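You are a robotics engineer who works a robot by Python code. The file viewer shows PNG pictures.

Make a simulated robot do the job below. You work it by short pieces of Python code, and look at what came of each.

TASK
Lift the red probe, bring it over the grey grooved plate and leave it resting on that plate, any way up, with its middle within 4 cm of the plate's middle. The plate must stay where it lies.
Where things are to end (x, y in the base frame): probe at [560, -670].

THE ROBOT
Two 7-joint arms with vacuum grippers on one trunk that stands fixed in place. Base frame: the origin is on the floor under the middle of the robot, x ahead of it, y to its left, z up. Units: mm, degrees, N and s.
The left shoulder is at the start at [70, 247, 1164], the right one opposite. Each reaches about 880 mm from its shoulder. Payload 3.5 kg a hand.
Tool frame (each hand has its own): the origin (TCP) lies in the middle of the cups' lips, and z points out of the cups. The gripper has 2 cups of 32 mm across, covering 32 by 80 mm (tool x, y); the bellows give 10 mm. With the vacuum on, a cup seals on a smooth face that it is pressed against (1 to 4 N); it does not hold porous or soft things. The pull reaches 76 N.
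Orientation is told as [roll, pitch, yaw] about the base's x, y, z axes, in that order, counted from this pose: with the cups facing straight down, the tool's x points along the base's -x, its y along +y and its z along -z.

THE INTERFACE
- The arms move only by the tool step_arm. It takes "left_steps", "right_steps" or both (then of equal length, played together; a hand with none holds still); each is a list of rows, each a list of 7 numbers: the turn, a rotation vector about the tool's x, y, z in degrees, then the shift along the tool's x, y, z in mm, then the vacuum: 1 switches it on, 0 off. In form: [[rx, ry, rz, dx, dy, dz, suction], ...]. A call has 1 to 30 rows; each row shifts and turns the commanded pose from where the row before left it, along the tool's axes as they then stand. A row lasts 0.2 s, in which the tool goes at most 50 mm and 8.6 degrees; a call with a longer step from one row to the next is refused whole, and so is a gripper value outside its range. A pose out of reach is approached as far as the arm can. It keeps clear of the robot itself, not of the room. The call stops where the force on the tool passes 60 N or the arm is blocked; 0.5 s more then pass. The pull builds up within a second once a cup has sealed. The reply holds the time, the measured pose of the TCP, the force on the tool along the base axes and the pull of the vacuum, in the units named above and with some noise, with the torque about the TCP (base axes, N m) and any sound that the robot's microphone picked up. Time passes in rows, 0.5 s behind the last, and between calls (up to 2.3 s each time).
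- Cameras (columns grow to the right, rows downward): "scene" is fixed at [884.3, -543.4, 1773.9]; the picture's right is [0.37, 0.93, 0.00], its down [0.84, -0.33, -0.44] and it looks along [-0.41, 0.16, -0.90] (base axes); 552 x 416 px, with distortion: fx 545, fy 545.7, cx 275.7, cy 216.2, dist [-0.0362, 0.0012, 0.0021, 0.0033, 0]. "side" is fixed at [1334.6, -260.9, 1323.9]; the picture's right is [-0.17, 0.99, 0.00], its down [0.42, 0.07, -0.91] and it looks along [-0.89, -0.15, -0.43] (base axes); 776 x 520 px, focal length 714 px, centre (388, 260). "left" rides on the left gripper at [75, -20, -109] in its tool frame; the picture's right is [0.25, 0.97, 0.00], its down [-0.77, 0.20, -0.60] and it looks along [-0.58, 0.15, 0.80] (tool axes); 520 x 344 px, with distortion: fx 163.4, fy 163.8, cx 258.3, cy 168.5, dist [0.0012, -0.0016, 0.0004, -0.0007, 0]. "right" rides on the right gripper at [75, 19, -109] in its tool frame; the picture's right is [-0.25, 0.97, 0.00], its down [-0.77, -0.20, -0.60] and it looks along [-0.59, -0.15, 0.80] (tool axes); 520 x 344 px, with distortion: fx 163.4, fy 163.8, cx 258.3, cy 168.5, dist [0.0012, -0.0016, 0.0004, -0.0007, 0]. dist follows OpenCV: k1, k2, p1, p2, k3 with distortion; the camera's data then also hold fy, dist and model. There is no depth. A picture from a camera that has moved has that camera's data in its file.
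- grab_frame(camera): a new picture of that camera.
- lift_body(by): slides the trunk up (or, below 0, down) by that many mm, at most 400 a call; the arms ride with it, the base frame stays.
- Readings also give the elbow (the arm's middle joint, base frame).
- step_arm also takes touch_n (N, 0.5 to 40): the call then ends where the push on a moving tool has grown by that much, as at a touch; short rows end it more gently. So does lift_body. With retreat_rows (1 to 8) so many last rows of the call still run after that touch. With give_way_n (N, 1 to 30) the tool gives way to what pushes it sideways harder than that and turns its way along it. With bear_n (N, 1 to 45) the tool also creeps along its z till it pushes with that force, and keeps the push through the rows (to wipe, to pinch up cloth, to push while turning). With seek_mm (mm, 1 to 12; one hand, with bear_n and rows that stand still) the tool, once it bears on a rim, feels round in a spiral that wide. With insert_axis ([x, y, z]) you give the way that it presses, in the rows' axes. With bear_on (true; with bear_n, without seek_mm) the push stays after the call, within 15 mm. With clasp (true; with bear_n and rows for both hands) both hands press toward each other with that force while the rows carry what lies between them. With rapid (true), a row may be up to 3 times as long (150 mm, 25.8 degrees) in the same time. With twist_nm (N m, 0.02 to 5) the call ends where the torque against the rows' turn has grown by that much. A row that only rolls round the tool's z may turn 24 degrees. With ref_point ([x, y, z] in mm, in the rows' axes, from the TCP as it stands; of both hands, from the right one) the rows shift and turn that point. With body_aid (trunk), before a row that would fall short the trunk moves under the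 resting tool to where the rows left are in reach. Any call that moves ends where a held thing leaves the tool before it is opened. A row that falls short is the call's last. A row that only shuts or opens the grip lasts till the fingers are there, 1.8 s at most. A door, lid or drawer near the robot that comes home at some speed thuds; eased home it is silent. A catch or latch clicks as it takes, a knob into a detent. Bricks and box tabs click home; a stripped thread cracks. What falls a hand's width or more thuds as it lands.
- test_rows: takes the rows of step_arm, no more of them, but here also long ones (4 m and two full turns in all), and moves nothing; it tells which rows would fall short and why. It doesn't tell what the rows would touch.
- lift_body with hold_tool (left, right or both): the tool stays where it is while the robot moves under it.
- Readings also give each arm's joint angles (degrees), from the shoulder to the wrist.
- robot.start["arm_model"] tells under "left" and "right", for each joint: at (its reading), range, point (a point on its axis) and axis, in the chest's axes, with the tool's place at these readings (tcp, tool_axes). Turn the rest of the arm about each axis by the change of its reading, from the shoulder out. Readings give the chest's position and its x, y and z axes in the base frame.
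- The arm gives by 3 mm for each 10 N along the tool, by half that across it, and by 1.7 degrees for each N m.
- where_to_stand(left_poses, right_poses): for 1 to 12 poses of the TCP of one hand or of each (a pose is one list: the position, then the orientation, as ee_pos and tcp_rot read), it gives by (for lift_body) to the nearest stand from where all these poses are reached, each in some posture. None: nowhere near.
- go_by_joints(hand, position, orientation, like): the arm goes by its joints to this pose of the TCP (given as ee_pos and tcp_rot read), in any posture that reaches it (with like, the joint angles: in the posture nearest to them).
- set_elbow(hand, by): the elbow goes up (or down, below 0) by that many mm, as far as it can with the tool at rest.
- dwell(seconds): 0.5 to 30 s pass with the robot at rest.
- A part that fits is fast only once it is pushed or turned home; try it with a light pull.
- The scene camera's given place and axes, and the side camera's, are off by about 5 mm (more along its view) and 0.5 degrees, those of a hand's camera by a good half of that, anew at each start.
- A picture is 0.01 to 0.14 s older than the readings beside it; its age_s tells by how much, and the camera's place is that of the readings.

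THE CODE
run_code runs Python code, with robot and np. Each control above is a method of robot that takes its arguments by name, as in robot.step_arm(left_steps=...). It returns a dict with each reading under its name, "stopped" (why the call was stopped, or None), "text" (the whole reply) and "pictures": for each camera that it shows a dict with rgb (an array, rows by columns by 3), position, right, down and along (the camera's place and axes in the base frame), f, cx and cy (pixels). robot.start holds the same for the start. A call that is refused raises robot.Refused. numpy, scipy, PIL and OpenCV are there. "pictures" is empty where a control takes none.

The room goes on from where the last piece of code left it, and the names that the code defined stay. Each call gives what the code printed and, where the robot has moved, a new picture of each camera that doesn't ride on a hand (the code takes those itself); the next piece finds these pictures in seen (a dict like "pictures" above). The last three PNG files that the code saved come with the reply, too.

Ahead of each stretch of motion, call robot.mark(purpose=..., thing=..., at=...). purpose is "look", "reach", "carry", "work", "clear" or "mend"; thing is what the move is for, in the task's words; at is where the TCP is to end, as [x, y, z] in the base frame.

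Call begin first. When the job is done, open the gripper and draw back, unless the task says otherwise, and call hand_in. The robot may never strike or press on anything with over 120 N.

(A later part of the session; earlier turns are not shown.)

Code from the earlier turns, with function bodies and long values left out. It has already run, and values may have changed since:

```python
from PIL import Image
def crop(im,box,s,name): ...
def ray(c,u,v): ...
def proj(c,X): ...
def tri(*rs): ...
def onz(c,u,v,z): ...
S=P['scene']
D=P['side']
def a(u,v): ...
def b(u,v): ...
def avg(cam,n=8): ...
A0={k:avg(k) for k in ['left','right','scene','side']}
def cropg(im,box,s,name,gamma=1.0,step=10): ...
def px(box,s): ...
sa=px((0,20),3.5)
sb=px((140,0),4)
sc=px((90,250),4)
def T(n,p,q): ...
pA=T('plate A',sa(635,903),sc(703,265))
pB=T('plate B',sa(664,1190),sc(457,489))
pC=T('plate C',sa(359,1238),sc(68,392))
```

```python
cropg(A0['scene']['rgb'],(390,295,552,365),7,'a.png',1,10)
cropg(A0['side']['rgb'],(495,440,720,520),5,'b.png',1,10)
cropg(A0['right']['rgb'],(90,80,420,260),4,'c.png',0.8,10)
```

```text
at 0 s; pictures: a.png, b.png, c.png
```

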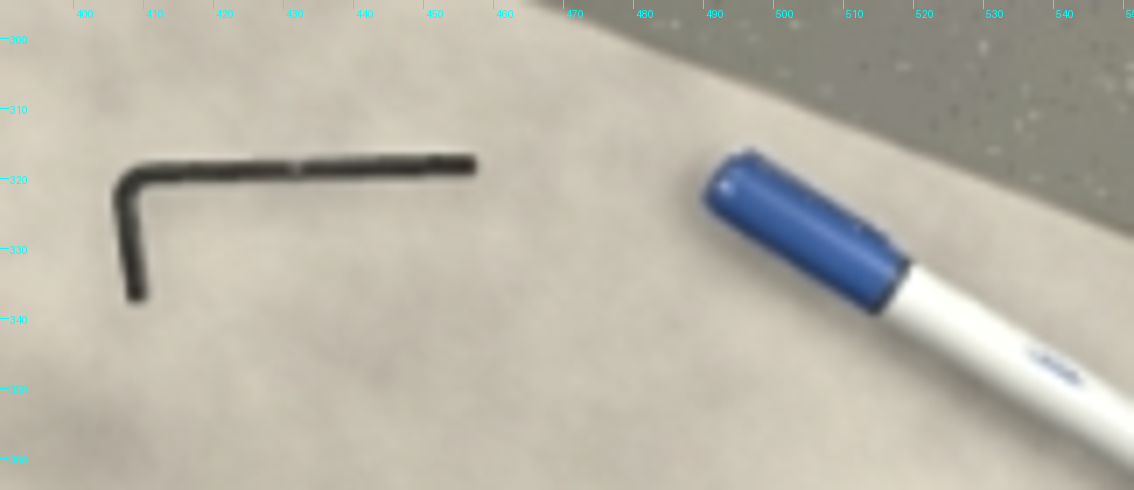

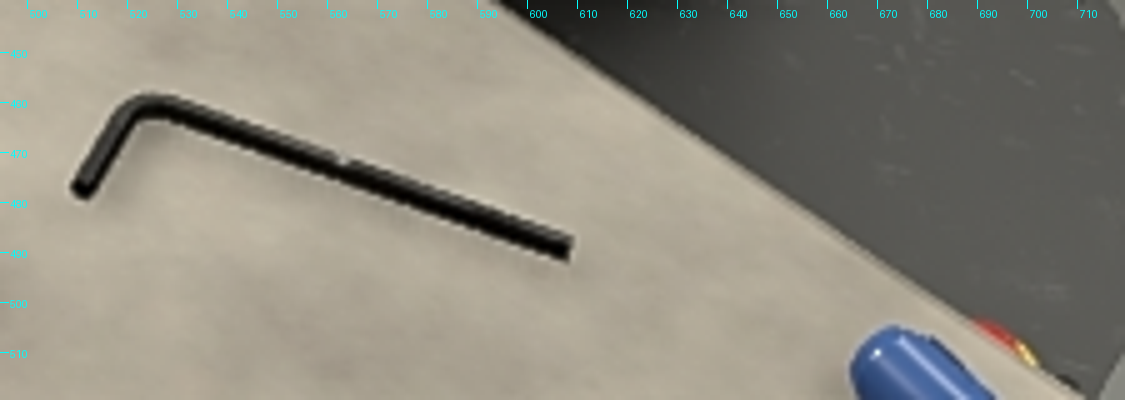

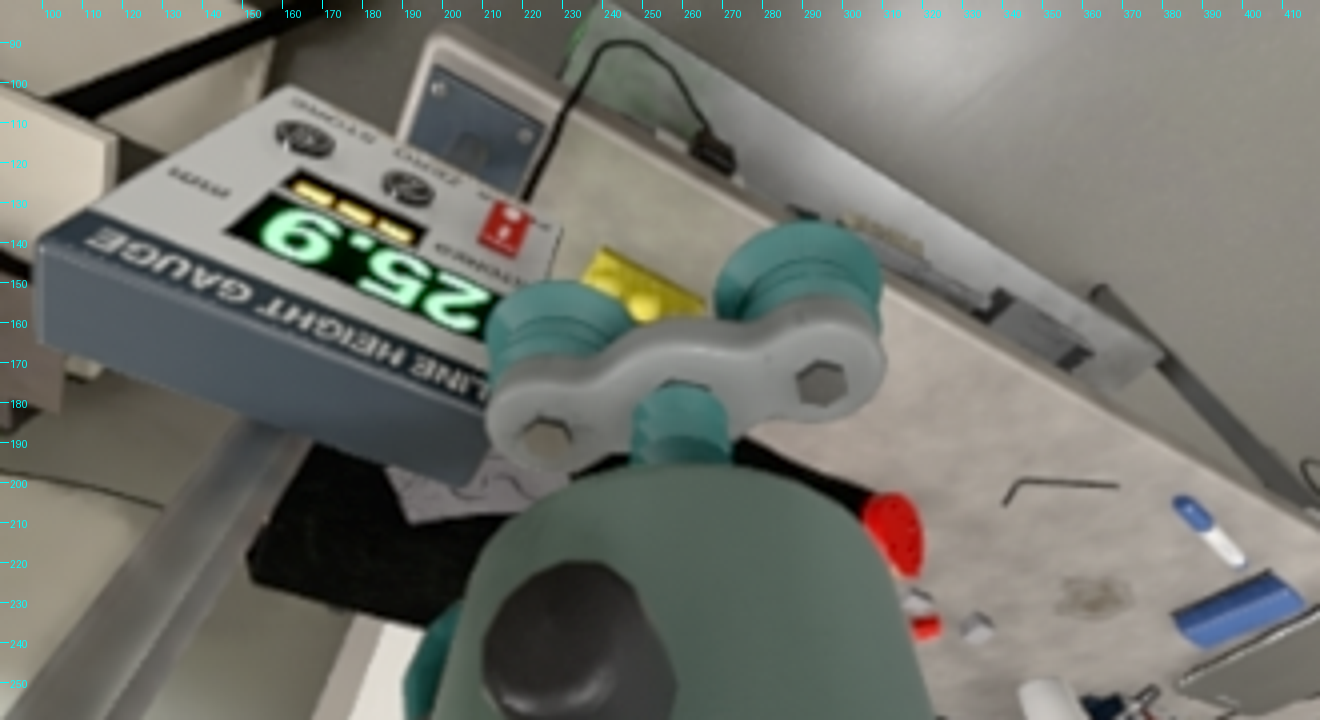

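```python
from scipy.optimize import least_squares
from scipy.spatial.transform import Rotation as Ro
s2=px((390,295),7); d2=px((495,440),5); r1=px((90,80),4); l1=px((0,0),5); s3=px((390,0),7); d3=px((630,0),7)
s1=px((280,305),8); d1=px((310,375),7); s4=px((322,315),20); l2=px((105,105),14)
OBS={
'cupR-':dict(scene=sa(677,195),side=sb(975,381)),
'cupR+':dict(scene=sa(777,163),side=sb(1103,385)),
'cupL-':dict(scene=s3(582,708),side=d3(266,757)),
'cupL+':dict(side=d3(594,769)),
'h1':dict(scene=sa(157,578),side=sb(105,80)),'h2':dict(scene=sa(224,521),side=sb(208,76)),
'h3':dict(scene=sa(228,672),side=sb(130,320)),'h4':dict(scene=sa(289,618),side=sb(234,315)),
'd1':dict(scene=sa(597,386),side=sb(768,500),right=r1(468,487)),'d2':dict(scene=sa(631,328),side=sb(850,487)),'d3':dict(scene=sa(382,303),side=sb(613,441),right=r1(38,343)),
'pA':dict(scene=sa(635,903),side=sc(703,265)),'pB':dict(scene=sa(664,1190),side=sc(457,489),left=l1(102,385)),'pC':dict(scene=sa(359,1238),side=sc(68,392),right=r1(411,524)),
'pBb':dict(side=sc(461,541),left=l1(148,375)),
'ball':dict(scene=sa(737,788),side=sc(928,207)),
'ball2':dict(scene=sa(760,858),side=sc(894,266),left=l1(168,40)),
'k1':dict(scene=s2(137,301),side=d2(83,188),left=l1(951,734),right=r1(1004,505)),
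'k2':dict(scene=s2(476,165),side=d2(571,249),right=r1(1119,486)),
'tip':dict(scene=s1(873,743),left=l2(820,812)),
'butt':dict(scene=s1(155,432),side=d1(160,375),left=l2(125,222)),
't1':dict(scene=s4(484,366),side=d1(668,103)),'t2':dict(scene=s4(368,525),side=d1(574,168)),'t3':dict(scene=s4(672,505),side=d1(712,175)),'t4':dict(scene=s4(545,680),side=d1(615,233)),
'sc1':dict(scene=sa(636,597),side=sb(775,1076),right=r1(526,134)),
'sc2':dict(scene=sa(592,670),side=sb(665,1108)),
}
RT=np.array(robot.start['right_ee_pos']);LT=np.array(robot.start['left_ee_pos'])
KN={'cupR-':RT+[0,-24,0],'cupR+':RT+[0,24,0],'cupL-':LT+[0,-24,0],'cupL+':LT+[0,24,0]}
def adj(c,p):
    c=dict(c);B=np.array([c['right'],c['down'],c['along']]).T
    B2=B@Ro.from_rotvec(np.radians(p[:3])).as_matrix()
    c['position']=np.array(c['position'])+B@p[3:6]
    c['right'],c['down'],c['along']=B2.T
    return c
cams=['scene','side','left','right'];names=list(OBS)
X0=[KN[n] if n in KN else tri(*[ray(A0[k],*uv) for k,uv in OBS[n].items()])[0] for n in names]
def res(x):
    r=[];C={}
    for i,k in enumerate(cams):
        p=x[6*i:6*i+6];C[k]=adj(A0[k],p);f=1 if i<2 else .6
        r+=list(p/(f*np.array([.4,.4,.4,4,4,6])))
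    X=x[24:].reshape(-1,3)
    for n,Xn in zip(names,X):
        for k,uv in OBS[n].items(): r+=list((proj(C[k],Xn)[0]-uv)/.6)
        if n in KN: r+=list((Xn-KN[n])/1.)
    return np.array(r)
sol=least_squares(res,np.r_[np.zeros(24),np.ravel(X0)],loss='soft_l1')
CP={k:sol.x[6*i:6*i+6] for i,k in enumerate(cams)};C={k:adj(A0[k],CP[k]) for k in cams}
np.set_printoptions(precision=2,suppress=True,linewidth=150)
print(CP)
XX=dict(zip(names,sol.x[24:].reshape(-1,3)))
for n in names: print(n,XX[n],{k:round(float(np.linalg.norm(proj(C[k],XX[n])[0]-uv)),1) for k,uv in OBS[n].items()})
print((XX['pA']+XX['pC'])/2)
```

```text
{'scene': array([ 0.04, -0.06, -0.02,  4.83, -0.47,  2.76]), 'side': array([-0.2 ,  0.06, -0.32, -2.37,  2.23, -1.26]), 'left': array([-0.01, -0.09, -0.07, -0.53,  0.38,  0.23]), 'right': array([-0.15,  0.12,  0.23, -1.18,  1.12,  2.71])}
cupR- [ 285.47 -447.69 1088.59] {'scene': 0.3, 'side': 0.2}
cupR+ [ 285.26 -399.38 1089.01] {'scene': 0.2, 'side': 0.1}
cupL- [ 524.63  -91.88 1141.14] {'scene': 0.2, 'side': 0.1}
cupL+ [ 524.84  -43.62 1141.43] {'side': 0.1}
h1 [ 488.2  -679.45 1213.4 ] {'scene': 0.0, 'side': 0.0}
h2 [ 474.13 -653.06 1213.51] {'scene': 0.3, 'side': 0.4}
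h3 [ 487.8  -680.41 1141.55] {'scene': 0.5, 'side': 0.5}
h4 [ 472.86 -653.34 1141.1 ] {'scene': 0.2, 'side': 0.2}
d1 [ 351.13 -510.95 1056.71] {'scene': 0.2, 'side': 0.6, 'right': 0.7}
d2 [ 325.37 -487.12 1056.69] {'scene': 0.2, 'side': 0.2}
d3 [ 269.32 -593.2  1057.58] {'scene': 0.6, 'side': 1.2, 'right': 0.3}
pA [ 499.78 -577.81  817.91] {'scene': 0.3, 'side': 0.3}
pB [ 648.32 -607.69  819.18] {'scene': 0.3, 'side': 0.2, 'left': 0.1}
pC [ 616.19 -755.44  817.91] {'scene': 0.3, 'side': 0.3, 'right': 0.3}
pBb [ 647.12 -608.75  798.7 ] {'side': 0.2, 'left': 0.3}
ball [ 460.41 -506.25  826.88] {'scene': 0.0, 'side': 0.0}
ball2 [ 503.17 -507.5   826.61] {'scene': 0.1, 'side': 0.1, 'left': 0.1}
k1 [ 750.07 -230.2   801.77] {'scene': 0.3, 'side': 0.2, 'left': 0.3, 'right': 0.2}
k2 [ 750.67 -131.96  801.83] {'scene': 0.2, 'side': 0.1, 'right': 0.3}
tip [ 829.95 -312.08  807.78] {'scene': 0.1, 'left': 0.3}
butt [ 714.07 -429.27  809.48] {'scene': 0.1, 'side': 0.2, 'left': 0.7}
t1 [ 714.68 -347.77  872.64] {'scene': 0.1, 'side': 0.0}
t2 [ 721.85 -360.88  864.16] {'scene': 0.2, 'side': 0.2}
t3 [ 731.04 -338.56  872.43] {'scene': 0.3, 'side': 0.2}
t4 [ 738.99 -352.18  865.84] {'scene': 0.2, 'side': 0.1}
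sc1 [ 317.6  -523.35  809.36] {'scene': 0.4, 'side': 0.3, 'right': 0.0}
sc2 [ 353.54 -560.01  809.18] {'scene': 0.2, 'side': 0.2}
[ 557.98 -666.63  817.91]
at 0 s; pictures: none, as the robot has not moved
```

```python
def nrm(v): return np.array(v,float)/np.linalg.norm(v)
def nvec(az,el): az,el=np.radians([az,el]);return np.array([np.cos(el)*np.cos(az),np.cos(el)*np.sin(az),np.sin(el)])
def circ(c,n,R,N=72):
    u=nrm(np.cross([0,0,1],n));v=np.cross(n,u);t=np.linspace(0,2*np.pi,N,endpoint=False)
    return c+R*(np.outer(np.cos(t),u)+np.outer(np.sin(t),v))
SIL={'scene':[s4(*p) for p in [(310,145),(400,190),(500,255),(650,360),(800,485),(920,595),(978,680),(915,765),(840,840),(760,812),(245,225),(188,315),(250,425)]],
'side':[d1(*p) for p in [(615,115),(662,90),(712,175),(755,250),(838,405),(891,514),(845,540),(795,565),(745,480),(615,233),(568,155)]],
'left':[l2(*p) for p in [(340,340),(400,255),(500,213),(600,232),(700,280),(760,360),(778,440),(750,530),(690,585)]],
'right':[px((290,190),14)(*p) for p in [(225,240),(270,195),(335,180),(395,225),(430,300),(440,380),(420,460),(385,485)]]}
def hull(c,p):
    n=nvec(p[3],p[4]);pts=np.r_[circ(p[:3],n,p[5]),circ(p[:3]-n*p[6],n,p[5])]
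    from scipy.spatial import ConvexHull
    q=proj(c,pts);return ConvexHull(q)
def res2(p):
    r=[]
    for k,pts in SIL.items():
        h=hull(C[k],p)
        r+=list((np.c_[pts,np.ones(len(pts))]@h.equations.T).max(1))
    return np.array(r)
f=least_squares(res2,[715,-330,845,120,27,36,17]);FP=f.x
print(FP,nvec(*FP[3:5]),res2(FP))
from PIL import ImageDraw
def over(c,box,s,name,curves,gamma=1):
    I=cropg(c['rgb'],box,s,name,gamma);d=ImageDraw.Draw(I)
    for cv in curves:
        q=(proj(c,cv)+.5-box[:2])*s
        for x,y in q:d.ellipse([x-1.5,y-1.5,x+1.5,y+1.5],fill=(0,255,255))
    I.save(name)
n=nvec(*FP[3:5]);cv=[circ(FP[:3],n,FP[5]),circ(FP[:3]-n*FP[6],n,FP[5]),circ(FP[:3],n,16),FP[:3]-np.outer(np.arange(0,90,5),n),np.linspace(XX['butt'],XX['tip'],20)]
over(C['scene'],(290,310,400,410),9,'a.png',cv);over(C['side'],(310,375,460,520),7,'b.png',cv);over(C['left'],(105,105,175,170),14,'c.png',cv)
print(cv[1][cv[1][:,2].argmin()])
```

```text
[ 716.52 -330.46  839.26  118.12   23.07   36.32   16.65] [-0.43  0.81  0.39] [-0.11 -0.23 -0.24 -0.   -0.    0.19  0.19  0.14 -0.16  0.02 -0.53 -0.48  0.5   0.12  0.34 -0.05 -0.02 -0.21 -0.09 -0.15 -0.06  0.17 -0.42  0.32
 -0.31  0.06  1.02 -0.14  0.2   0.21  0.18 -0.1  -0.15  0.38 -0.35  0.07 -0.12  0.12  0.11 -0.02  0.08]
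[ 717.03 -331.42  799.33]
at 0 s; pictures: a.png, b.png, c.png
```

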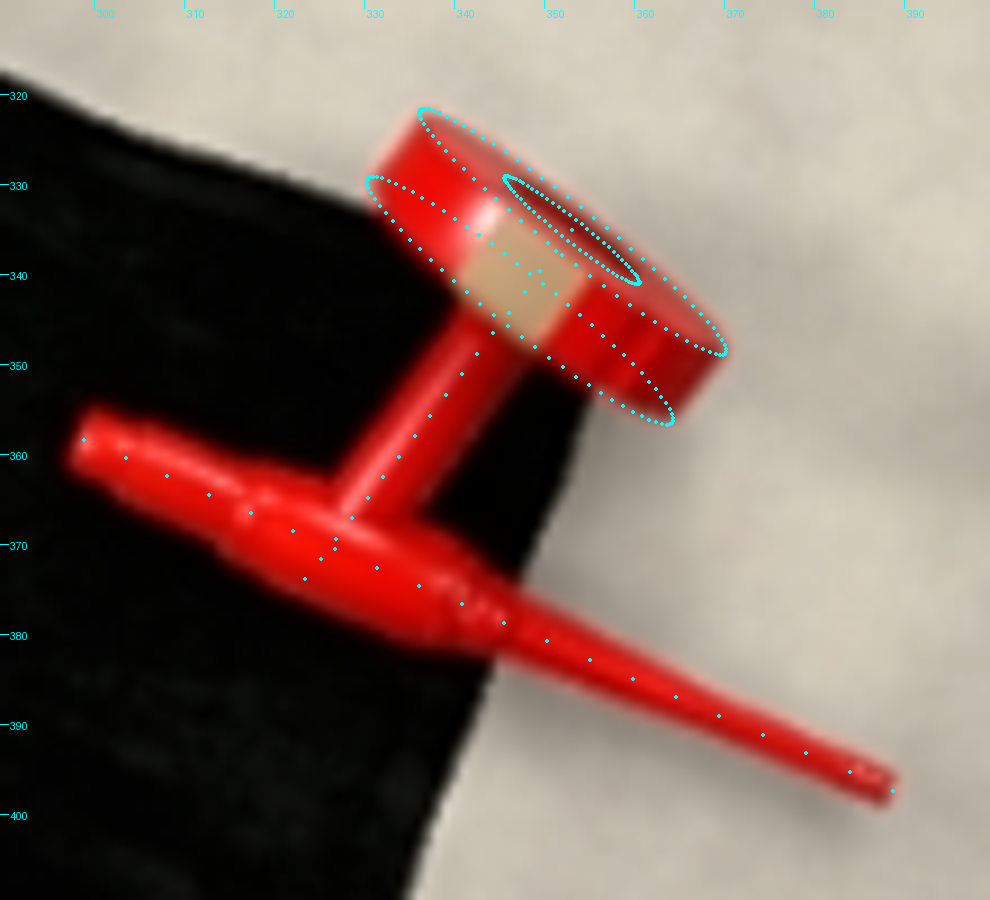

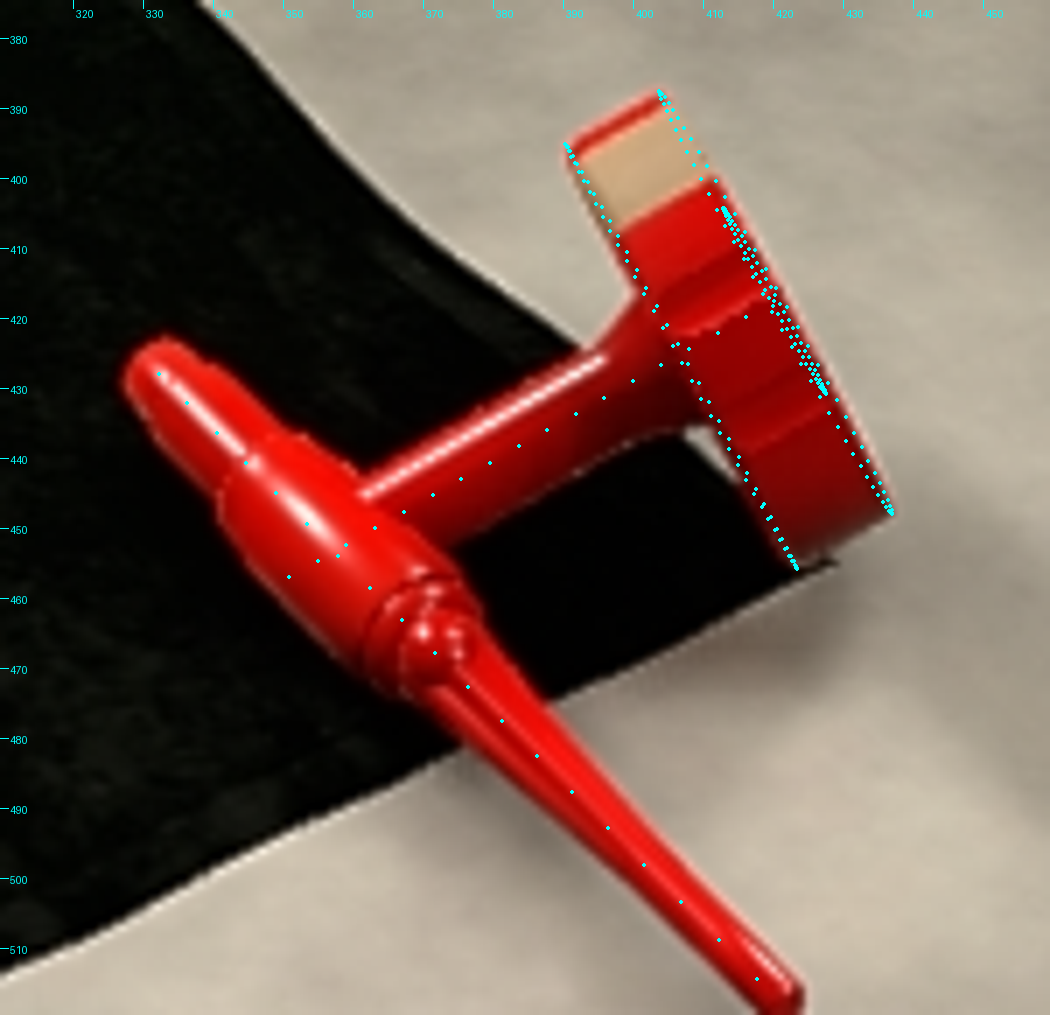

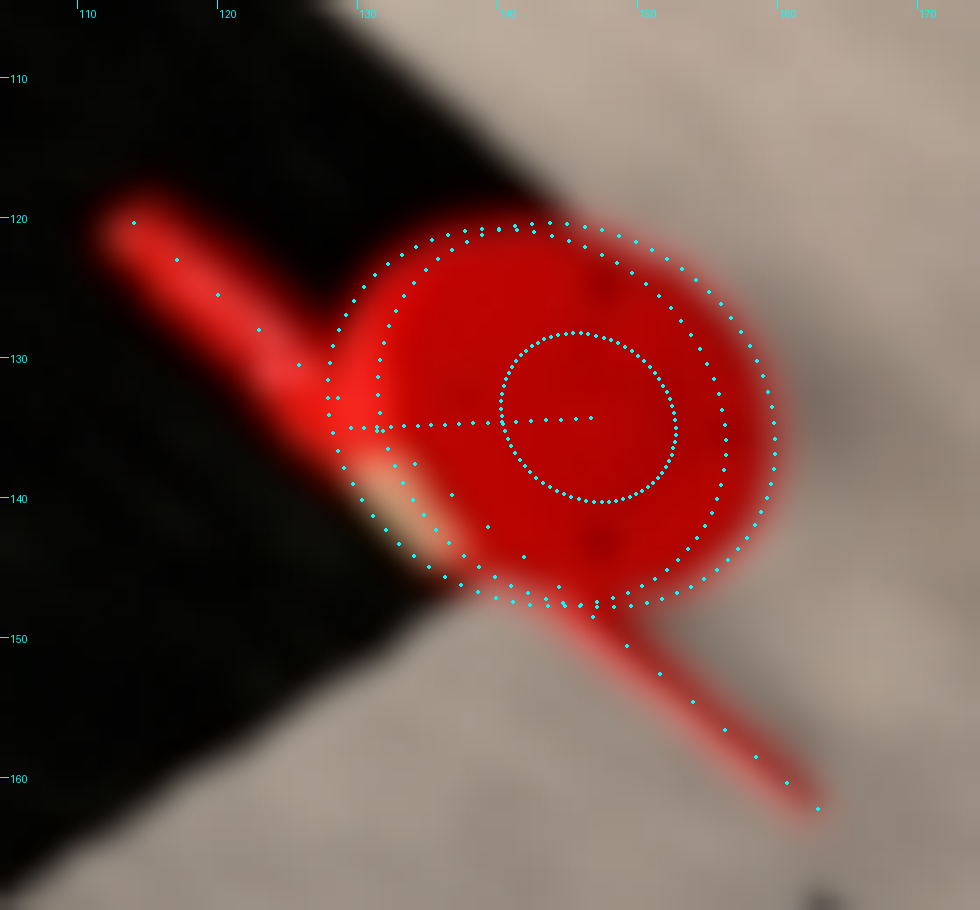

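```python
R0=np.diag([-1.,1,-1])
def Rof(rpy): return Ro.from_euler('xyz',rpy,degrees=True).as_matrix()@R0
def rpyof(R): return Ro.from_matrix(R@R0.T).as_euler('xyz',degrees=True)
def Rz(a): return Ro.from_euler('z',a,degrees=True).as_matrix()
def rows_from(p,R,poses,vac):
    out=[]
    for q,Q in poses:
        rv=np.degrees(Ro.from_matrix(R.T@Q).as_rotvec());d=R.T@(q-p)
        out.append([*map(float,rv),*map(float,d),vac]);p,R=q,Q
    return out
def bez(pts,t):
    pts=[np.array(p,float) for p in pts]
    while len(pts)>1: pts=[(1-t)*a+t*b for a,b in zip(pts,pts[1:])]
    return pts[0]
def slerp(Ra,Rb,t): return Ra@Ro.from_rotvec(t*Ro.from_matrix(Ra.T@Rb).as_rotvec()).as_matrix()
def ease(t): t=np.clip(t,0,1);return t*t*(3-2*t)
F=FP[:3].copy();n=nvec(*FP[3:5])
def toolR(n):
    z=-n;y=nrm(np.array([0,0,-1.])-z*(-z[2]));x=np.cross(y,z);return np.c_[x,y,z]
RG=toolR(n);G=F-24*RG[:,1]
print(RG,G,rpyof(RG))
PRE=G+90*n+[0,0,10]
p0=np.array(robot.start['right_ee_pos']);Rs=Rof(robot.start['right_tcp_rot'])
N=18
poses=[(bez([p0,p0+[140,110,10],PRE+70*n+[0,0,70],PRE],ease(i/N)),slerp(Rs,RG,ease(i/N))) for i in range(1,N+1)]
rows=rows_from(p0,Rs,poses,0)
print(np.array(rows).round(1))
t=robot.test_rows(right_steps=rows+rows_from(PRE,RG,[(G,RG)],0));print(t)
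M=np.array([748,-358,800.]);PC=np.array([559,-668,812.])
for yaw in [0,-15,-30]:
    Q=Rz(yaw)@RG;q=PC+Rz(yaw)@(G-M)
    print(yaw,q,q-190*Q[:,2],robot.test_rows(right_steps=rows+rows_from(PRE,RG,[(G,RG),(G+[0,0,80],RG),(q+[0,0,60],Q),(q,Q)],0))['text'])
```

```text
[[-0.88 -0.18  0.43]
 [-0.47  0.35 -0.81]
 [ 0.   -0.92 -0.39]] [ 720.95 -338.76  861.35] [-66.93   0.    28.12]
[[  0.6  -0.1  -0.2  -3.8   2.9  -0.2   0. ]
 [  1.7  -0.4  -0.6 -10.9   8.3  -0.5   0. ]
 [  2.6  -0.7  -1.  -17.9  12.8  -0.2   0. ]
 [  3.4  -0.9  -1.3 -24.6  16.1   0.7   0. ]
 [  4.1  -1.   -1.6 -30.9  18.4   2.2   0. ]
 [  4.6  -1.2  -1.8 -36.2  19.5   4.2   0. ]
 [  5.   -1.3  -1.9 -40.   19.5   6.8   0. ]
 [  5.3  -1.3  -2.  -41.7  18.8   9.5   0. ]
 [  5.4  -1.4  -2.1 -41.2  17.5  12.3   0. ]
 [  5.4  -1.4  -2.1 -38.4  15.9  14.9   0. ]
 [  5.3  -1.3  -2.  -33.5  14.3  16.9   0. ]
 [  5.   -1.3  -1.9 -27.1  12.8  18.    0. ]
 [  4.6  -1.2  -1.8 -20.   11.5  18.1   0. ]
 [  4.1  -1.   -1.6 -13.1  10.2  17.    0. ]
 [  3.4  -0.9  -1.3  -7.3   8.8  14.8   0. ]
 [  2.6  -0.7  -1.   -3.1   7.   11.6   0. ]
 [  1.7  -0.4  -0.6  -0.8   4.7   7.4   0. ]
 [  0.6  -0.1  -0.2  -0.1   1.7   2.6   0. ]]
{'stopped': None, 'text': "right hand would fall short: row 5, 9, 10, 11, 12, 13, 14, 15, 16, 17, 18, 19 (row 5: the arm would meet the robot's body; short by 25.0 mm and 3.0 degrees; another posture of the arm reaches the last pose; with body_aid the robot looks for a place from which the rows are in reach)", 'right hand would fall short': "row 5, 9, 10, 11, 12, 13, 14, 15, 16, 17, 18, 19 (row 5: the arm would meet the robot's body; short by 25.0 mm and 3.0 degrees; another posture of the arm reaches the last pose; with body_aid the robot looks for a place from which the rows are in reach)", 'pictures':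 {}}
0 [ 531.95 -648.76  873.35] [ 449.55 -494.59  947.79] right hand would fall short: row 5, 9, 10, 11, 12, 13, 14, 15, 16, 17, 18, 19, 20, 21 (row 5: the arm would meet the robot's body; short by 25.0 mm and 3.0 degrees; another posture of the arm reaches the last pose; with body_aid the robot looks for a place from which the rows are in reach)
-15 [ 537.86 -642.41  873.35] [ 498.16 -472.17  947.79] right hand would fall short: row 5, 9, 10, 11, 12, 13, 14, 15, 16, 17, 18, 19, 20, 21 (row 5: the arm would meet the robot's body; short by 25.0 mm and 3.0 degrees; another posture of the arm reaches the last pose; with body_aid the robot looks for a place from which the rows are in reach)
-30 [ 545.2  -637.81  873.35] [ 550.92 -463.1   947.79] right hand would fall short: row 5, 9, 10, 11, 12, 13, 14, 15, 16, 17, 18, 19, 20, 21 (row 5: the arm would meet the robot's body; short by 25.0 mm and 3.0 degrees; another posture of the arm reaches the last pose; with body_aid the robot looks for a place from which the rows are in reach)
at 0 s; pictures: scene, side
```

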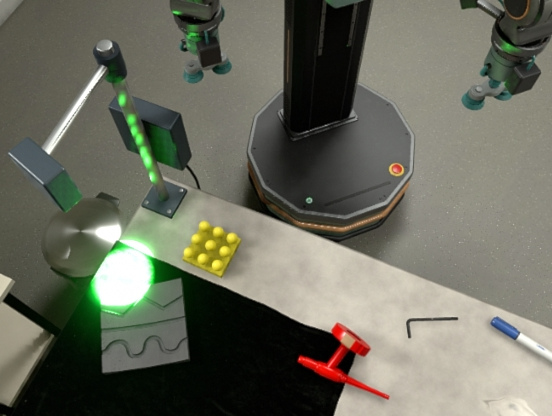

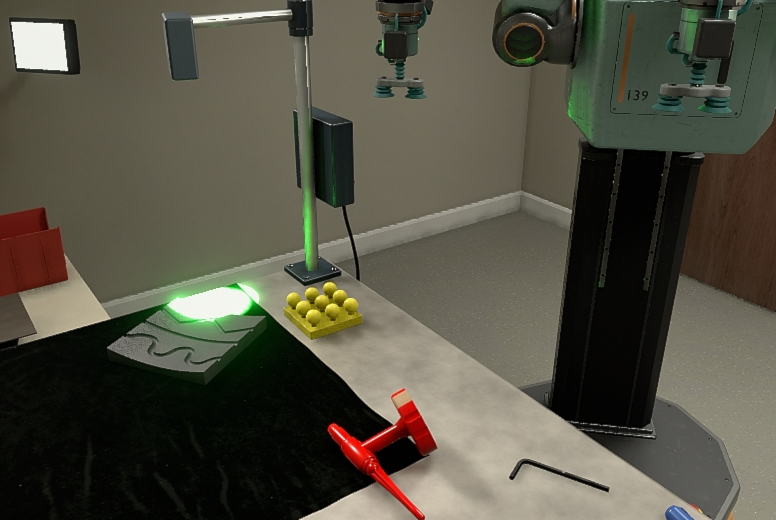

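```python
AM=robot.start['arm_model']
def fk(q,hand='right',chest=np.array([0.5,-1.9,1164.8])):
    m=AM[hand];R=np.eye(3);t=np.zeros(3);pts=[]
    for i in range(7):
        p=np.array(m['point'][i]);a=nrm(m['axis'][i])
        pts.append(R@p+t+chest)
        Ri=Ro.from_rotvec(a*np.radians(q[i]-m['at'][i])).as_matrix()
        t=t+R@(p-Ri@p);R=R@Ri
    return R@np.array(m['tcp'])+t+chest,R@np.array(m['tool_axes']).T,np.array(pts)
rng=np.array(AM['right']['range'])
def ik(p,R,q0,hand='right',chest=np.array([0.5,-1.9,1164.8]),w=0.01,fix=None):
    def r(q):
        a,B,_=fk(q,hand,chest)
        e=np.r_[a-p,3*np.degrees(Ro.from_matrix(B.T@R).as_rotvec()),w*(q-q0)]
        if fix: e=np.r_[e,q[fix[0]]-fix[1]]
        return e
    s=least_squares(r,np.clip(q0,rng[:,0]+.1,rng[:,1]-.1),bounds=(rng[:,0],rng[:,1]))
    return s.x,np.linalg.norm(s.fun[:6])
qs=np.array(robot.start['right_joint angles']);q=qs.copy()
for p,R in poses+[(G,RG)]:
    q,e=ik(p,R,q);pts=fk(q)[2];print(q.round(0),round(e,1),pts[3].round(0),pts[4].round(0),pts[5].round(0))
print('family')
PL=(PC+Rz(-15)@(G-M),Rz(-15)@RG)
rs=np.random.default_rng(0)
for nm,(p,R) in dict(PRE=(PRE,RG),G=(G,RG),PL=PL).items():
    out=[]
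    for i in range(25):
        q,e=ik(p,R,rs.uniform(rng[:,0],rng[:,1]),w=.002)
        if e<1: out.append(q)
    print(nm)
    for q in sorted(out,key=lambda q:q[0]):
        pts=fk(q)[2];print(q.round(0),pts[3].round(0),pts[4].round(0),pts[5].round(0))
```

```text
[162. -13. -58. 139. -28. -38. -38.] 0.0 [ 195. -191. 1496.] [ 251. -389. 1340.] [ 289. -419. 1279.]
[162. -15. -56. 139. -29. -37. -35.] 0.0 [ 197. -178. 1493.] [ 259. -376. 1340.] [ 298. -405. 1279.]
[161. -19. -52. 139. -30. -35. -31.] 0.0 [ 201. -157. 1486.] [ 274. -356. 1339.] [ 314. -383. 1278.]
[160. -23. -48. 138. -31. -32. -26.] 0.0 [ 206. -131. 1475.] [ 294. -330. 1336.] [ 335. -355. 1275.]
[162. -23. -36. 136. -23. -30. -21.] 0.0 [ 196. -126. 1477.] [ 319. -298. 1330.] [ 360. -323. 1269.]
[162. -23. -25. 133. -15. -28. -15.] 0.0 [ 199. -121. 1475.] [ 348. -263. 1319.] [ 390. -287. 1258.]
[160. -23. -16. 128.  -7. -27. -11.] 0.0 [ 213. -117. 1466.] [ 379. -225. 1301.] [ 422. -251. 1242.]
[155. -23.  -8. 122.   3. -27.  -8.] 0.0 [ 236. -113. 1453.] [ 410. -187. 1278.] [ 456. -215. 1221.]
[149. -23.  -3. 115.  14. -27.  -9.] 0.0 [ 265. -110. 1433.] [ 441. -151. 1248.] [ 488. -183. 1196.]
[142. -23.   2. 107.  25. -26. -11.] 0.0 [ 296. -108. 1406.] [ 469. -119. 1214.] [ 518. -156. 1167.]
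[135. -23.   4.  99.  36. -25. -15.] 0.0 [ 326. -107. 1373.] [ 494.  -93. 1177.] [ 544. -134. 1135.]
[127. -23.   6.  91.  45. -23. -19.] 0.0 [ 351. -106. 1336.] [ 515.  -73. 1140.] [ 565. -119. 1103.]
[120. -23.   6.  84.  53. -20. -24.] 0.0 [ 370. -106. 1300.] [ 531.  -59. 1104.] [ 581. -110. 1071.]
[113. -23.   5.  78.  58. -17. -27.] 0.0 [ 383. -106. 1267.] [ 543.  -52. 1071.] [ 591. -106. 1042.]
[108. -23.   4.  73.  62. -14. -30.] 0.0 [ 391. -107. 1239.] [ 550.  -50. 1044.] [ 596. -106. 1017.]
[105. -23.   3.  70.  64. -12. -31.] 0.0 [ 396. -107. 1219.] [ 554.  -50. 1023.] [ 599. -108.  998.]
[103. -23.   2.  68.  65. -10. -32.] 0.0 [ 398. -108. 1206.] [ 555.  -52. 1009.] [ 599. -110.  985.]
[102. -23.   2.  68.  65. -10. -32.] 0.0 [ 398. -108. 1202.] [ 555.  -52. 1005.] [ 600. -112.  981.]
[ 91. -16.  -6.  53.  59.  -8. -37.] 0.0 [ 415. -154. 1141.] [ 596. -124.  960.] [ 639. -185.  936.]
family
PRE
[  56.   16.  129.   72.   52.  115. -132.] [ 370. -322.  983.] [ 582. -179. 1016.] [ 600. -112.  981.]
[  58.   20.  119.   76.   30.  112. -147.] [ 370. -344.  992.] [ 566. -177. 1005.] [ 599. -112.  981.]
[  58.   21.  116.   77.   25.  112. -151.] [ 370. -348.  995.] [ 563. -177. 1002.] [ 599. -112.  981.]
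[  58.   21.  115.   77.   22.  112. -153.] [ 370. -350.  997.] [ 561. -177. 1000.] [ 599. -112.  981.]
[  63.   23.  101.   78.   -7.  111. -172.] [ 377. -359. 1015.] [ 550. -172.  979.] [ 599. -112.  981.]
[  63.   23.  101.   78.   -7.  111. -172.] [ 377. -359. 1015.] [ 550. -172.  979.] [ 599. -112.  981.]
[  63.   23.  101.   78.   -7.  111. -172.] [ 377. -359. 1015.] [ 550. -172.  979.] [ 599. -112.  981.]
[  63.   23.  101.   78.   -7.  111. -172.] [ 377. -359. 1015.] [ 550. -172.  979.] [ 599. -112.  981.]
[  63.   23.  101.   78.   -7.  111. -172.] [ 377. -359. 1015.] [ 550. -172.  979.] [ 599. -112.  981.]
[ 67.  22.  90.  76. -31. 112. 172.] [ 386. -354. 1031.] [ 548. -166.  960.] [ 599. -112.  981.]
[ 67.  22.  90.  76. -31. 112. 172.] [ 386. -354. 1031.] [ 548. -166.  960.] [ 599. -112.  981.]
[ 70.  20.  82.  73. -45. 114. 162.] [ 393. -344. 1040.] [ 550. -161.  948.] [ 599. -112.  981.]
[ 71.  19.  79.  72. -52. 115. 157.] [ 396. -338. 1045.] [ 551. -159.  943.] [ 599. -112.  981.]
[ 97. -10.  28.  60.  84.  12. -45.] [ 420. -171. 1183.] [ 579.  -48. 1021.] [ 600. -112.  981.]
[102. -23.   2.  68.  65. -10. -32.] [ 398. -108. 1202.] [ 555.  -52. 1005.] [ 600. -112.  981.]
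[102. -23.   2.  68.  65. -10. -32.] [ 398. -108. 1202.] [ 555.  -52. 1005.] [ 600. -112.  981.]
G
[ 50.  -3. 147.  39. -81.  45.  99.] [ 359. -212.  956.] [ 597. -125.  907.] [ 639. -185.  936.]
[ 57.  12. 103.  46. -72.  86. 128.] [ 371. -294.  976.] [ 583. -181.  881.] [ 639. -185.  936.]
[ 57.  13. 102.  47. -71.  87. 129.] [ 372. -297.  977.] [ 583. -183.  882.] [ 639. -185.  936.]
[ 58.  16.  98.  51. -63.  91. 138.] [ 373. -316.  984.] [ 579. -195.  887.] [ 639. -185.  936.]
[ 60.  19.  96.  56. -53.  94. 149.] [ 372. -335.  991.] [ 575. -206.  897.] [ 639. -185.  936.]
[ 60.  23.  99.  63. -27.  96. 172.] [ 369. -361. 1001.] [ 572. -223.  923.] [ 639. -185.  936.]
[  61.   24.  103.   65.   -7.   96. -172.] [ 368. -369. 1005.] [ 577. -231.  942.] [ 639. -185.  936.]
[  64.   21.  112.   57.   50.   94. -125.] [ 385. -347. 1023.] [ 614. -232.  992.] [ 639. -185.  936.]
[  69.   16.  105.   47.   70.   87. -103.] [ 402. -318. 1048.] [ 636. -216. 1007.] [ 639. -185.  936.]
[ 82.   6.  64.  39.  81.  51. -75.] [ 423. -257. 1100.] [ 642. -157. 1008.] [ 639. -185.  936.]
[ 89.  -5.  23.  45.  74.  14. -55.] [ 424. -204. 1130.] [ 618. -124.  979.] [ 639. -185.  936.]
[ 90. -23. -24.  58.  46. -18. -25.] [ 404. -120. 1139.] [ 585. -132.  955.] [ 639. -185.  936.]
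[ 90. -23. -24.  58.  46. -18. -25.] [ 404. -120. 1139.] [ 585. -132.  955.] [ 639. -185.  936.]
[ 90. -23. -24.  58.  46. -18. -25.] [ 404. -120. 1139.] [ 585. -132.  955.] [ 639. -185.  936.]
[ 90. -23. -24.  58.  46. -18. -25.] [ 404. -120. 1139.] [ 585. -132.  955.] [ 639. -185.  936.]
PL
[ 33.  63. 127.  90. -26.  92. 172.] [ 187. -554. 1018.] [ 423. -488.  937.] [ 498. -472.  948.]
[ 39.  54. 116.  79. -84.  90. 120.] [ 229. -520.  993.] [ 454. -455.  886.] [ 498. -472.  948.]
[ 40.  54. 115.  79. -83.  90. 121.] [ 228. -522.  995.] [ 453. -456.  886.] [ 498. -472.  948.]
[ 46.  56. 134.  79.  84.  90. -96.] [ 241. -534. 1030.] [ 497. -504. 1019.] [ 498. -472.  948.]
[ 46.  56. 134.  79.  84.  90. -96.] [ 241. -534. 1030.] [ 497. -504. 1019.] [ 498. -472.  948.]
[ 46.  56. 134.  79.  84.  90. -96.] [ 241. -534. 1030.] [ 497. -504. 1019.] [ 498. -472.  948.]
[  53.  -16. -110.   89.  -31.    7.   35.] [ 358. -178.  963.] [ 489. -399.  973.] [ 498. -472.  948.]
[  56.  -17. -105.   90.  -27.    6.   33.] [ 365. -173.  975.] [ 489. -400.  974.] [ 498. -472.  948.]
[ 72. -18. -80.  91.  -8.   3.  18.] [ 401. -169. 1052.] [ 485. -401.  977.] [ 498. -472.  948.]
[ 88. -11. -53.  91.  14.   3.   1.] [ 425. -206. 1135.] [ 486. -402.  978.] [ 498. -472.  948.]
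[ 89. -10. -52.  91.  15.   4.   0.] [ 426. -208. 1138.] [ 487. -402.  978.] [ 498. -472.  948.]
[ 94.  -5. -41.  90.  25.   6.  -7.] [ 429. -238. 1169.] [ 490. -401.  979.] [ 498. -472.  948.]
[ 98.   1. -32.  89.  33.   8. -14.] [ 428. -268. 1191.] [ 493. -402.  980.] [ 498. -472.  948.]
[ 99.   2. -29.  89.  36.   9. -16.] [ 426. -278. 1197.] [ 494. -402.  981.] [ 498. -472.  948.]
[100.   3. -28.  89.  36.   9. -16.] [ 426. -279. 1197.] [ 494. -402.  981.] [ 498. -472.  948.]
[101.   5. -25.  88.  39.  11. -18.] [ 425. -290. 1203.] [ 496. -402.  982.] [ 498. -472.  948.]
[103.  12. -15.  87.  47.  15. -25.] [ 416. -329. 1217.] [ 501. -404.  985.] [ 498. -472.  948.]
[104.  15. -11.  87.  51.  17. -28.] [ 411. -346. 1220.] [ 504. -405.  987.] [ 498. -472.  948.]
at 0 s; pictures: none, as the robot has not moved
```

```python
pl0=np.array(robot.start['left_ee_pos']);Rl0=Rof(robot.start['left_tcp_rot'])
def plan(c1,c2,PRE,dl,N=20,lag=0.):
    poses=[(bez([p0,p0+c1,PRE+c2,PRE],ease(i/N)),slerp(Rs,RG,ease((i/N-lag)/(1-lag)))) for i in range(1,N+1)]
    lp=[(pl0+np.array(dl)*ease(i/(N*.6)),Rl0) for i in range(1,N+1)]
    return poses,rows_from(p0,Rs,poses,0),rows_from(pl0,Rl0,lp,0)
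for dist in [80,50]:
  PRE=G+dist*n+[0,0,12]
  for c1,c2,lag in [([140,110,10],70*n+[0,0,70],0),([200,50,10],30*n+[0,0,70],0.0),([250,40,10],20*n+[0,0,70],0.15)]:
    for dl in [[0,0,0],[0,120,0],[0,200,0]]:
        poses,rr,lr=plan(np.array(c1),c2,PRE,dl,lag=lag)
        t=robot.test_rows(right_steps=rr+rows_from(PRE,RG,[(G,RG)],0),left_steps=lr+[[0]*7])
        print(dist,c1,dl,t['text'][:230])
```

```text
80 [140, 110, 10] [0, 0, 0] right hand would fall short: row 11, 12, 13, 14, 15, 16, 17, 18, 19, 20, 21 (row 11: the arm would meet the robot's body; short by 38.0 mm and 5.0 degrees; another posture of the arm reaches the last pose; with body_aid the robot 
80 [140, 110, 10] [0, 120, 0] every row is in reach
80 [140, 110, 10] [0, 200, 0] every row is in reach
80 [200, 50, 10] [0, 0, 0] right hand would fall short: row 12, 13, 14, 15, 16, 17, 18, 19, 20, 21 (row 12: the arm would meet the other arm; short by 23.0 mm and 4.0 degrees; another posture of the arm reaches the last pose; with body_aid the robot looks f
80 [200, 50, 10] [0, 120, 0] every row is in reach
80 [200, 50, 10] [0, 200, 0] every row is in reach
80 [250, 40, 10] [0, 0, 0] right hand would fall short: row 13, 14, 15, 16, 17, 18, 19, 20, 21 (row 13: the arm would meet the robot's body; short by 26.0 mm and 6.0 degrees; another posture of the arm reaches the last pose; with body_aid the robot looks fo
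80 [250, 40, 10] [0, 120, 0] right hand would fall short: row 15 (row 15: the arm would meet the robot's body; short by 19.0 mm and 6.0 degrees; another posture of the arm reaches the last pose; with body_aid the robot looks for a place from which the rows ar
80 [250, 40, 10] [0, 200, 0] right hand would fall short: row 15 (row 15: the arm would meet the robot's body; short by 19.0 mm and 6.0 degrees; another posture of the arm reaches the last pose; with body_aid the robot looks for a place from which the rows ar
50 [140, 110, 10] [0, 0, 0] right hand would fall short: row 11, 12, 13, 14, 15, 16, 17, 18, 19, 20, 21 (row 11: the arm would meet the other arm; short by 16.0 mm and 2.0 degrees; another posture of the arm reaches the last pose; with body_aid the robot loo
50 [140, 110, 10] [0, 120, 0] every row is in reach
50 [140, 110, 10] [0, 200, 0] every row is in reach
50 [200, 50, 10] [0, 0, 0] right hand would fall short: row 13, 14, 15, 16, 17, 18, 19, 20, 21 (row 13: the arm would meet the other arm; short by 33.0 mm and 5.0 degrees; another posture of the arm reaches the last pose; with body_aid the robot looks for a
50 [200, 50, 10] [0, 120, 0] every row is in reach
50 [200, 50, 10] [0, 200, 0] every row is in reach
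50 [250, 40, 10] [0, 0, 0] right hand would fall short: row 13, 15 (row 13: the arm would meet the robot's body; short by 13.0 mm and 3.0 degrees; another posture of the arm reaches the last pose; with body_aid the robot looks for a place from which the row
50 [250, 40, 10] [0, 120, 0] every row is in reach
50 [250, 40, 10] [0, 200, 0] every row is in reach
at 0 s; pictures: scene, side
```

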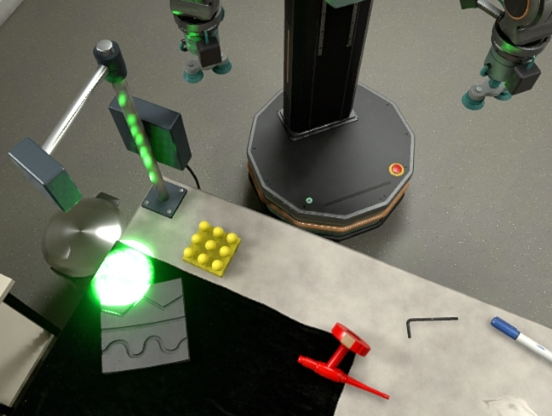

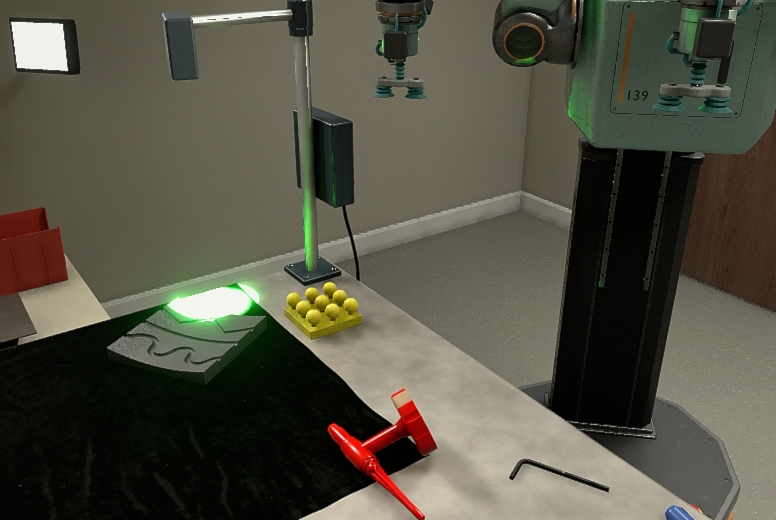

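```python
PRE=G+75*n+[0,0,10]
poses,rr,lr=plan(np.array([170,90,10]),40*n+[0,0,60],PRE,[0,160,0])
t=robot.test_rows(right_steps=rr+rows_from(PRE,RG,[(G,RG),(G+[0,0,70],RG),(PL[0]+[0,0,50],PL[1]),PL],0),left_steps=lr+[[0]*7]*4)
print(t['text'],np.linalg.norm(np.array(rr)[:,3:6],axis=1).max())
if t['text'].startswith('every'):
    robot.mark(purpose='reach',thing='red probe',at=G.round(1).tolist())
    r=robot.step_arm(right_steps=rr,left_steps=lr);print(r['text'])
    A1={k:adj(avg(k),CP[k]) for k in ['right','left']}
    cv=[circ(F,n,FP[5]),circ(F,n,16,24),np.linspace(XX['butt'],XX['tip'],20)]
    uv=proj(A1['right'],F)[0].round().astype(int);print(uv)
    over(A1['right'],(uv[0]-70,uv[1]-70,uv[0]+70,uv[1]+70),7,'a.png',cv)
    crop(A1['right']['rgb'],(0,0,520,344),2,'b.png')
```

```text
every row is in reach 42.65921314018998
time_s: 4.4
left_ee_pos: [525.0, 93.1, 1139.1]
left_tcp_rot: [0.0, 0.1, 0.0]
left_contact_force: [0.0, -0.5, 0.0]
left_torque: [0.02, 0.0, -0.02]
left_pull: 0.1
left_joint angles: [145.3, 6.2, 45.5, 92.3, 51.9, -53.4, -7.8]
left_elbow: [294.5, 265.2, 1444.4]
right_ee_pos: [688.4, -277.4, 903.1]
right_tcp_rot: [-66.8, 0.1, 28.4]
right_contact_force: [-0.1, 0.5, -0.2]
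right_torque: [-0.03, 0.02, -0.01]
right_pull: 0.0
right_joint angles: [100.8, -19.2, 5.3, 65.5, 67.6, -5.6, -35.6]
right_elbow: [405.6, -125.8, 1195.7]
left joints allow a turn about the tool's z of: [200.0, -190.0]
right joints allow a turn about the tool's z of: [220.0, -140.0]
trunk travel left (down, up): [-660.0, 180.0]
chest position: [0.5, -1.6, 1164.7]
chest axes: [[1.0, 0.0, -0.0001], [0.0, 1.0, -0.0001], [0.0001, 0.0001, 1.0]]
[287 115]
at 4 s; pictures: scene, side, a.png, b.png
```

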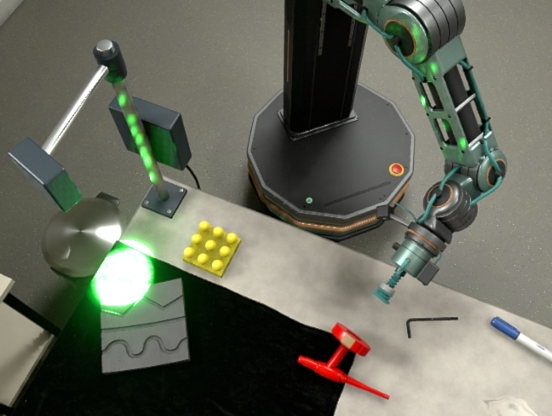

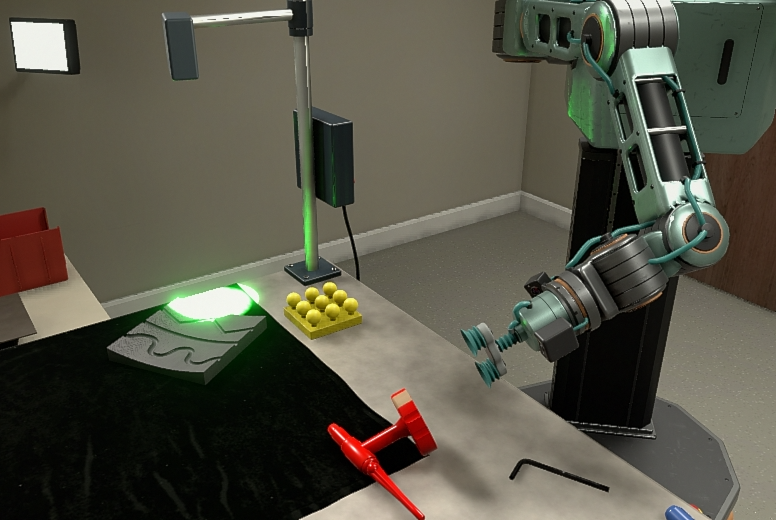

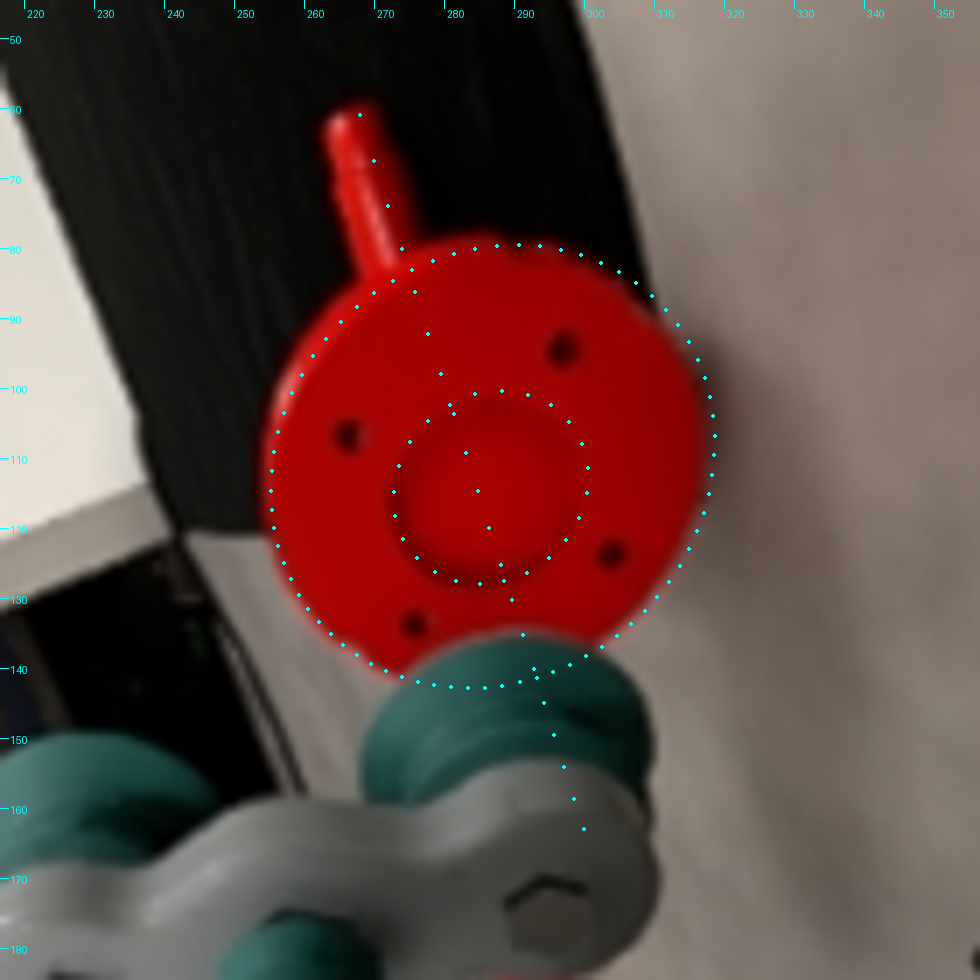

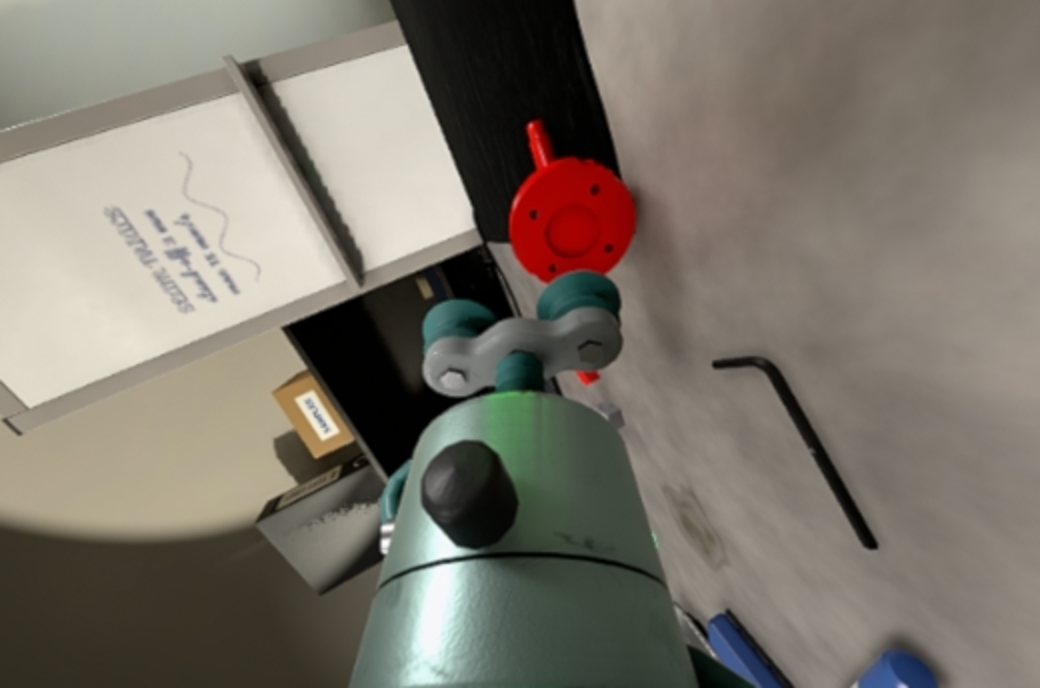

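```python
A1['scene']=adj(avg('scene'),CP['scene']);A1['side']=adj(avg('side'),CP['side'])
im=A1['right']['rgb'].astype(float)
g=np.clip((im[...,0]-110)/(175-110),0,1)*255
cropg(np.repeat(g[...,None],3,2).astype(np.uint8),(250,74,324,148),14,'a.png',1,5)
p1=np.array(r['right_ee_pos']);R1=Rof(r['right_tcp_rot'])
cups=[circ(p1+s*24*R1[:,1],R1[:,2],16,36) for s in (-1,1)]
over(A1['right'],(200,125,320,205),9,'b.png',cups)
over(A1['scene'],(320,270,410,365),7,'c1.png',cups+cv[:2]);over(A1['side'],(380,315,520,465),5,'c2.png',cups+cv[:2])
I=Image.new('RGB',(1330,750));I.paste(Image.open('c1.png'),(0,0));I.paste(Image.open('c2.png'),(630,0))
import os;os.remove('c1.png');os.remove('c2.png');I.save('c.png')
```

```text
at 4 s; pictures: a.png, b.png, c.png
```

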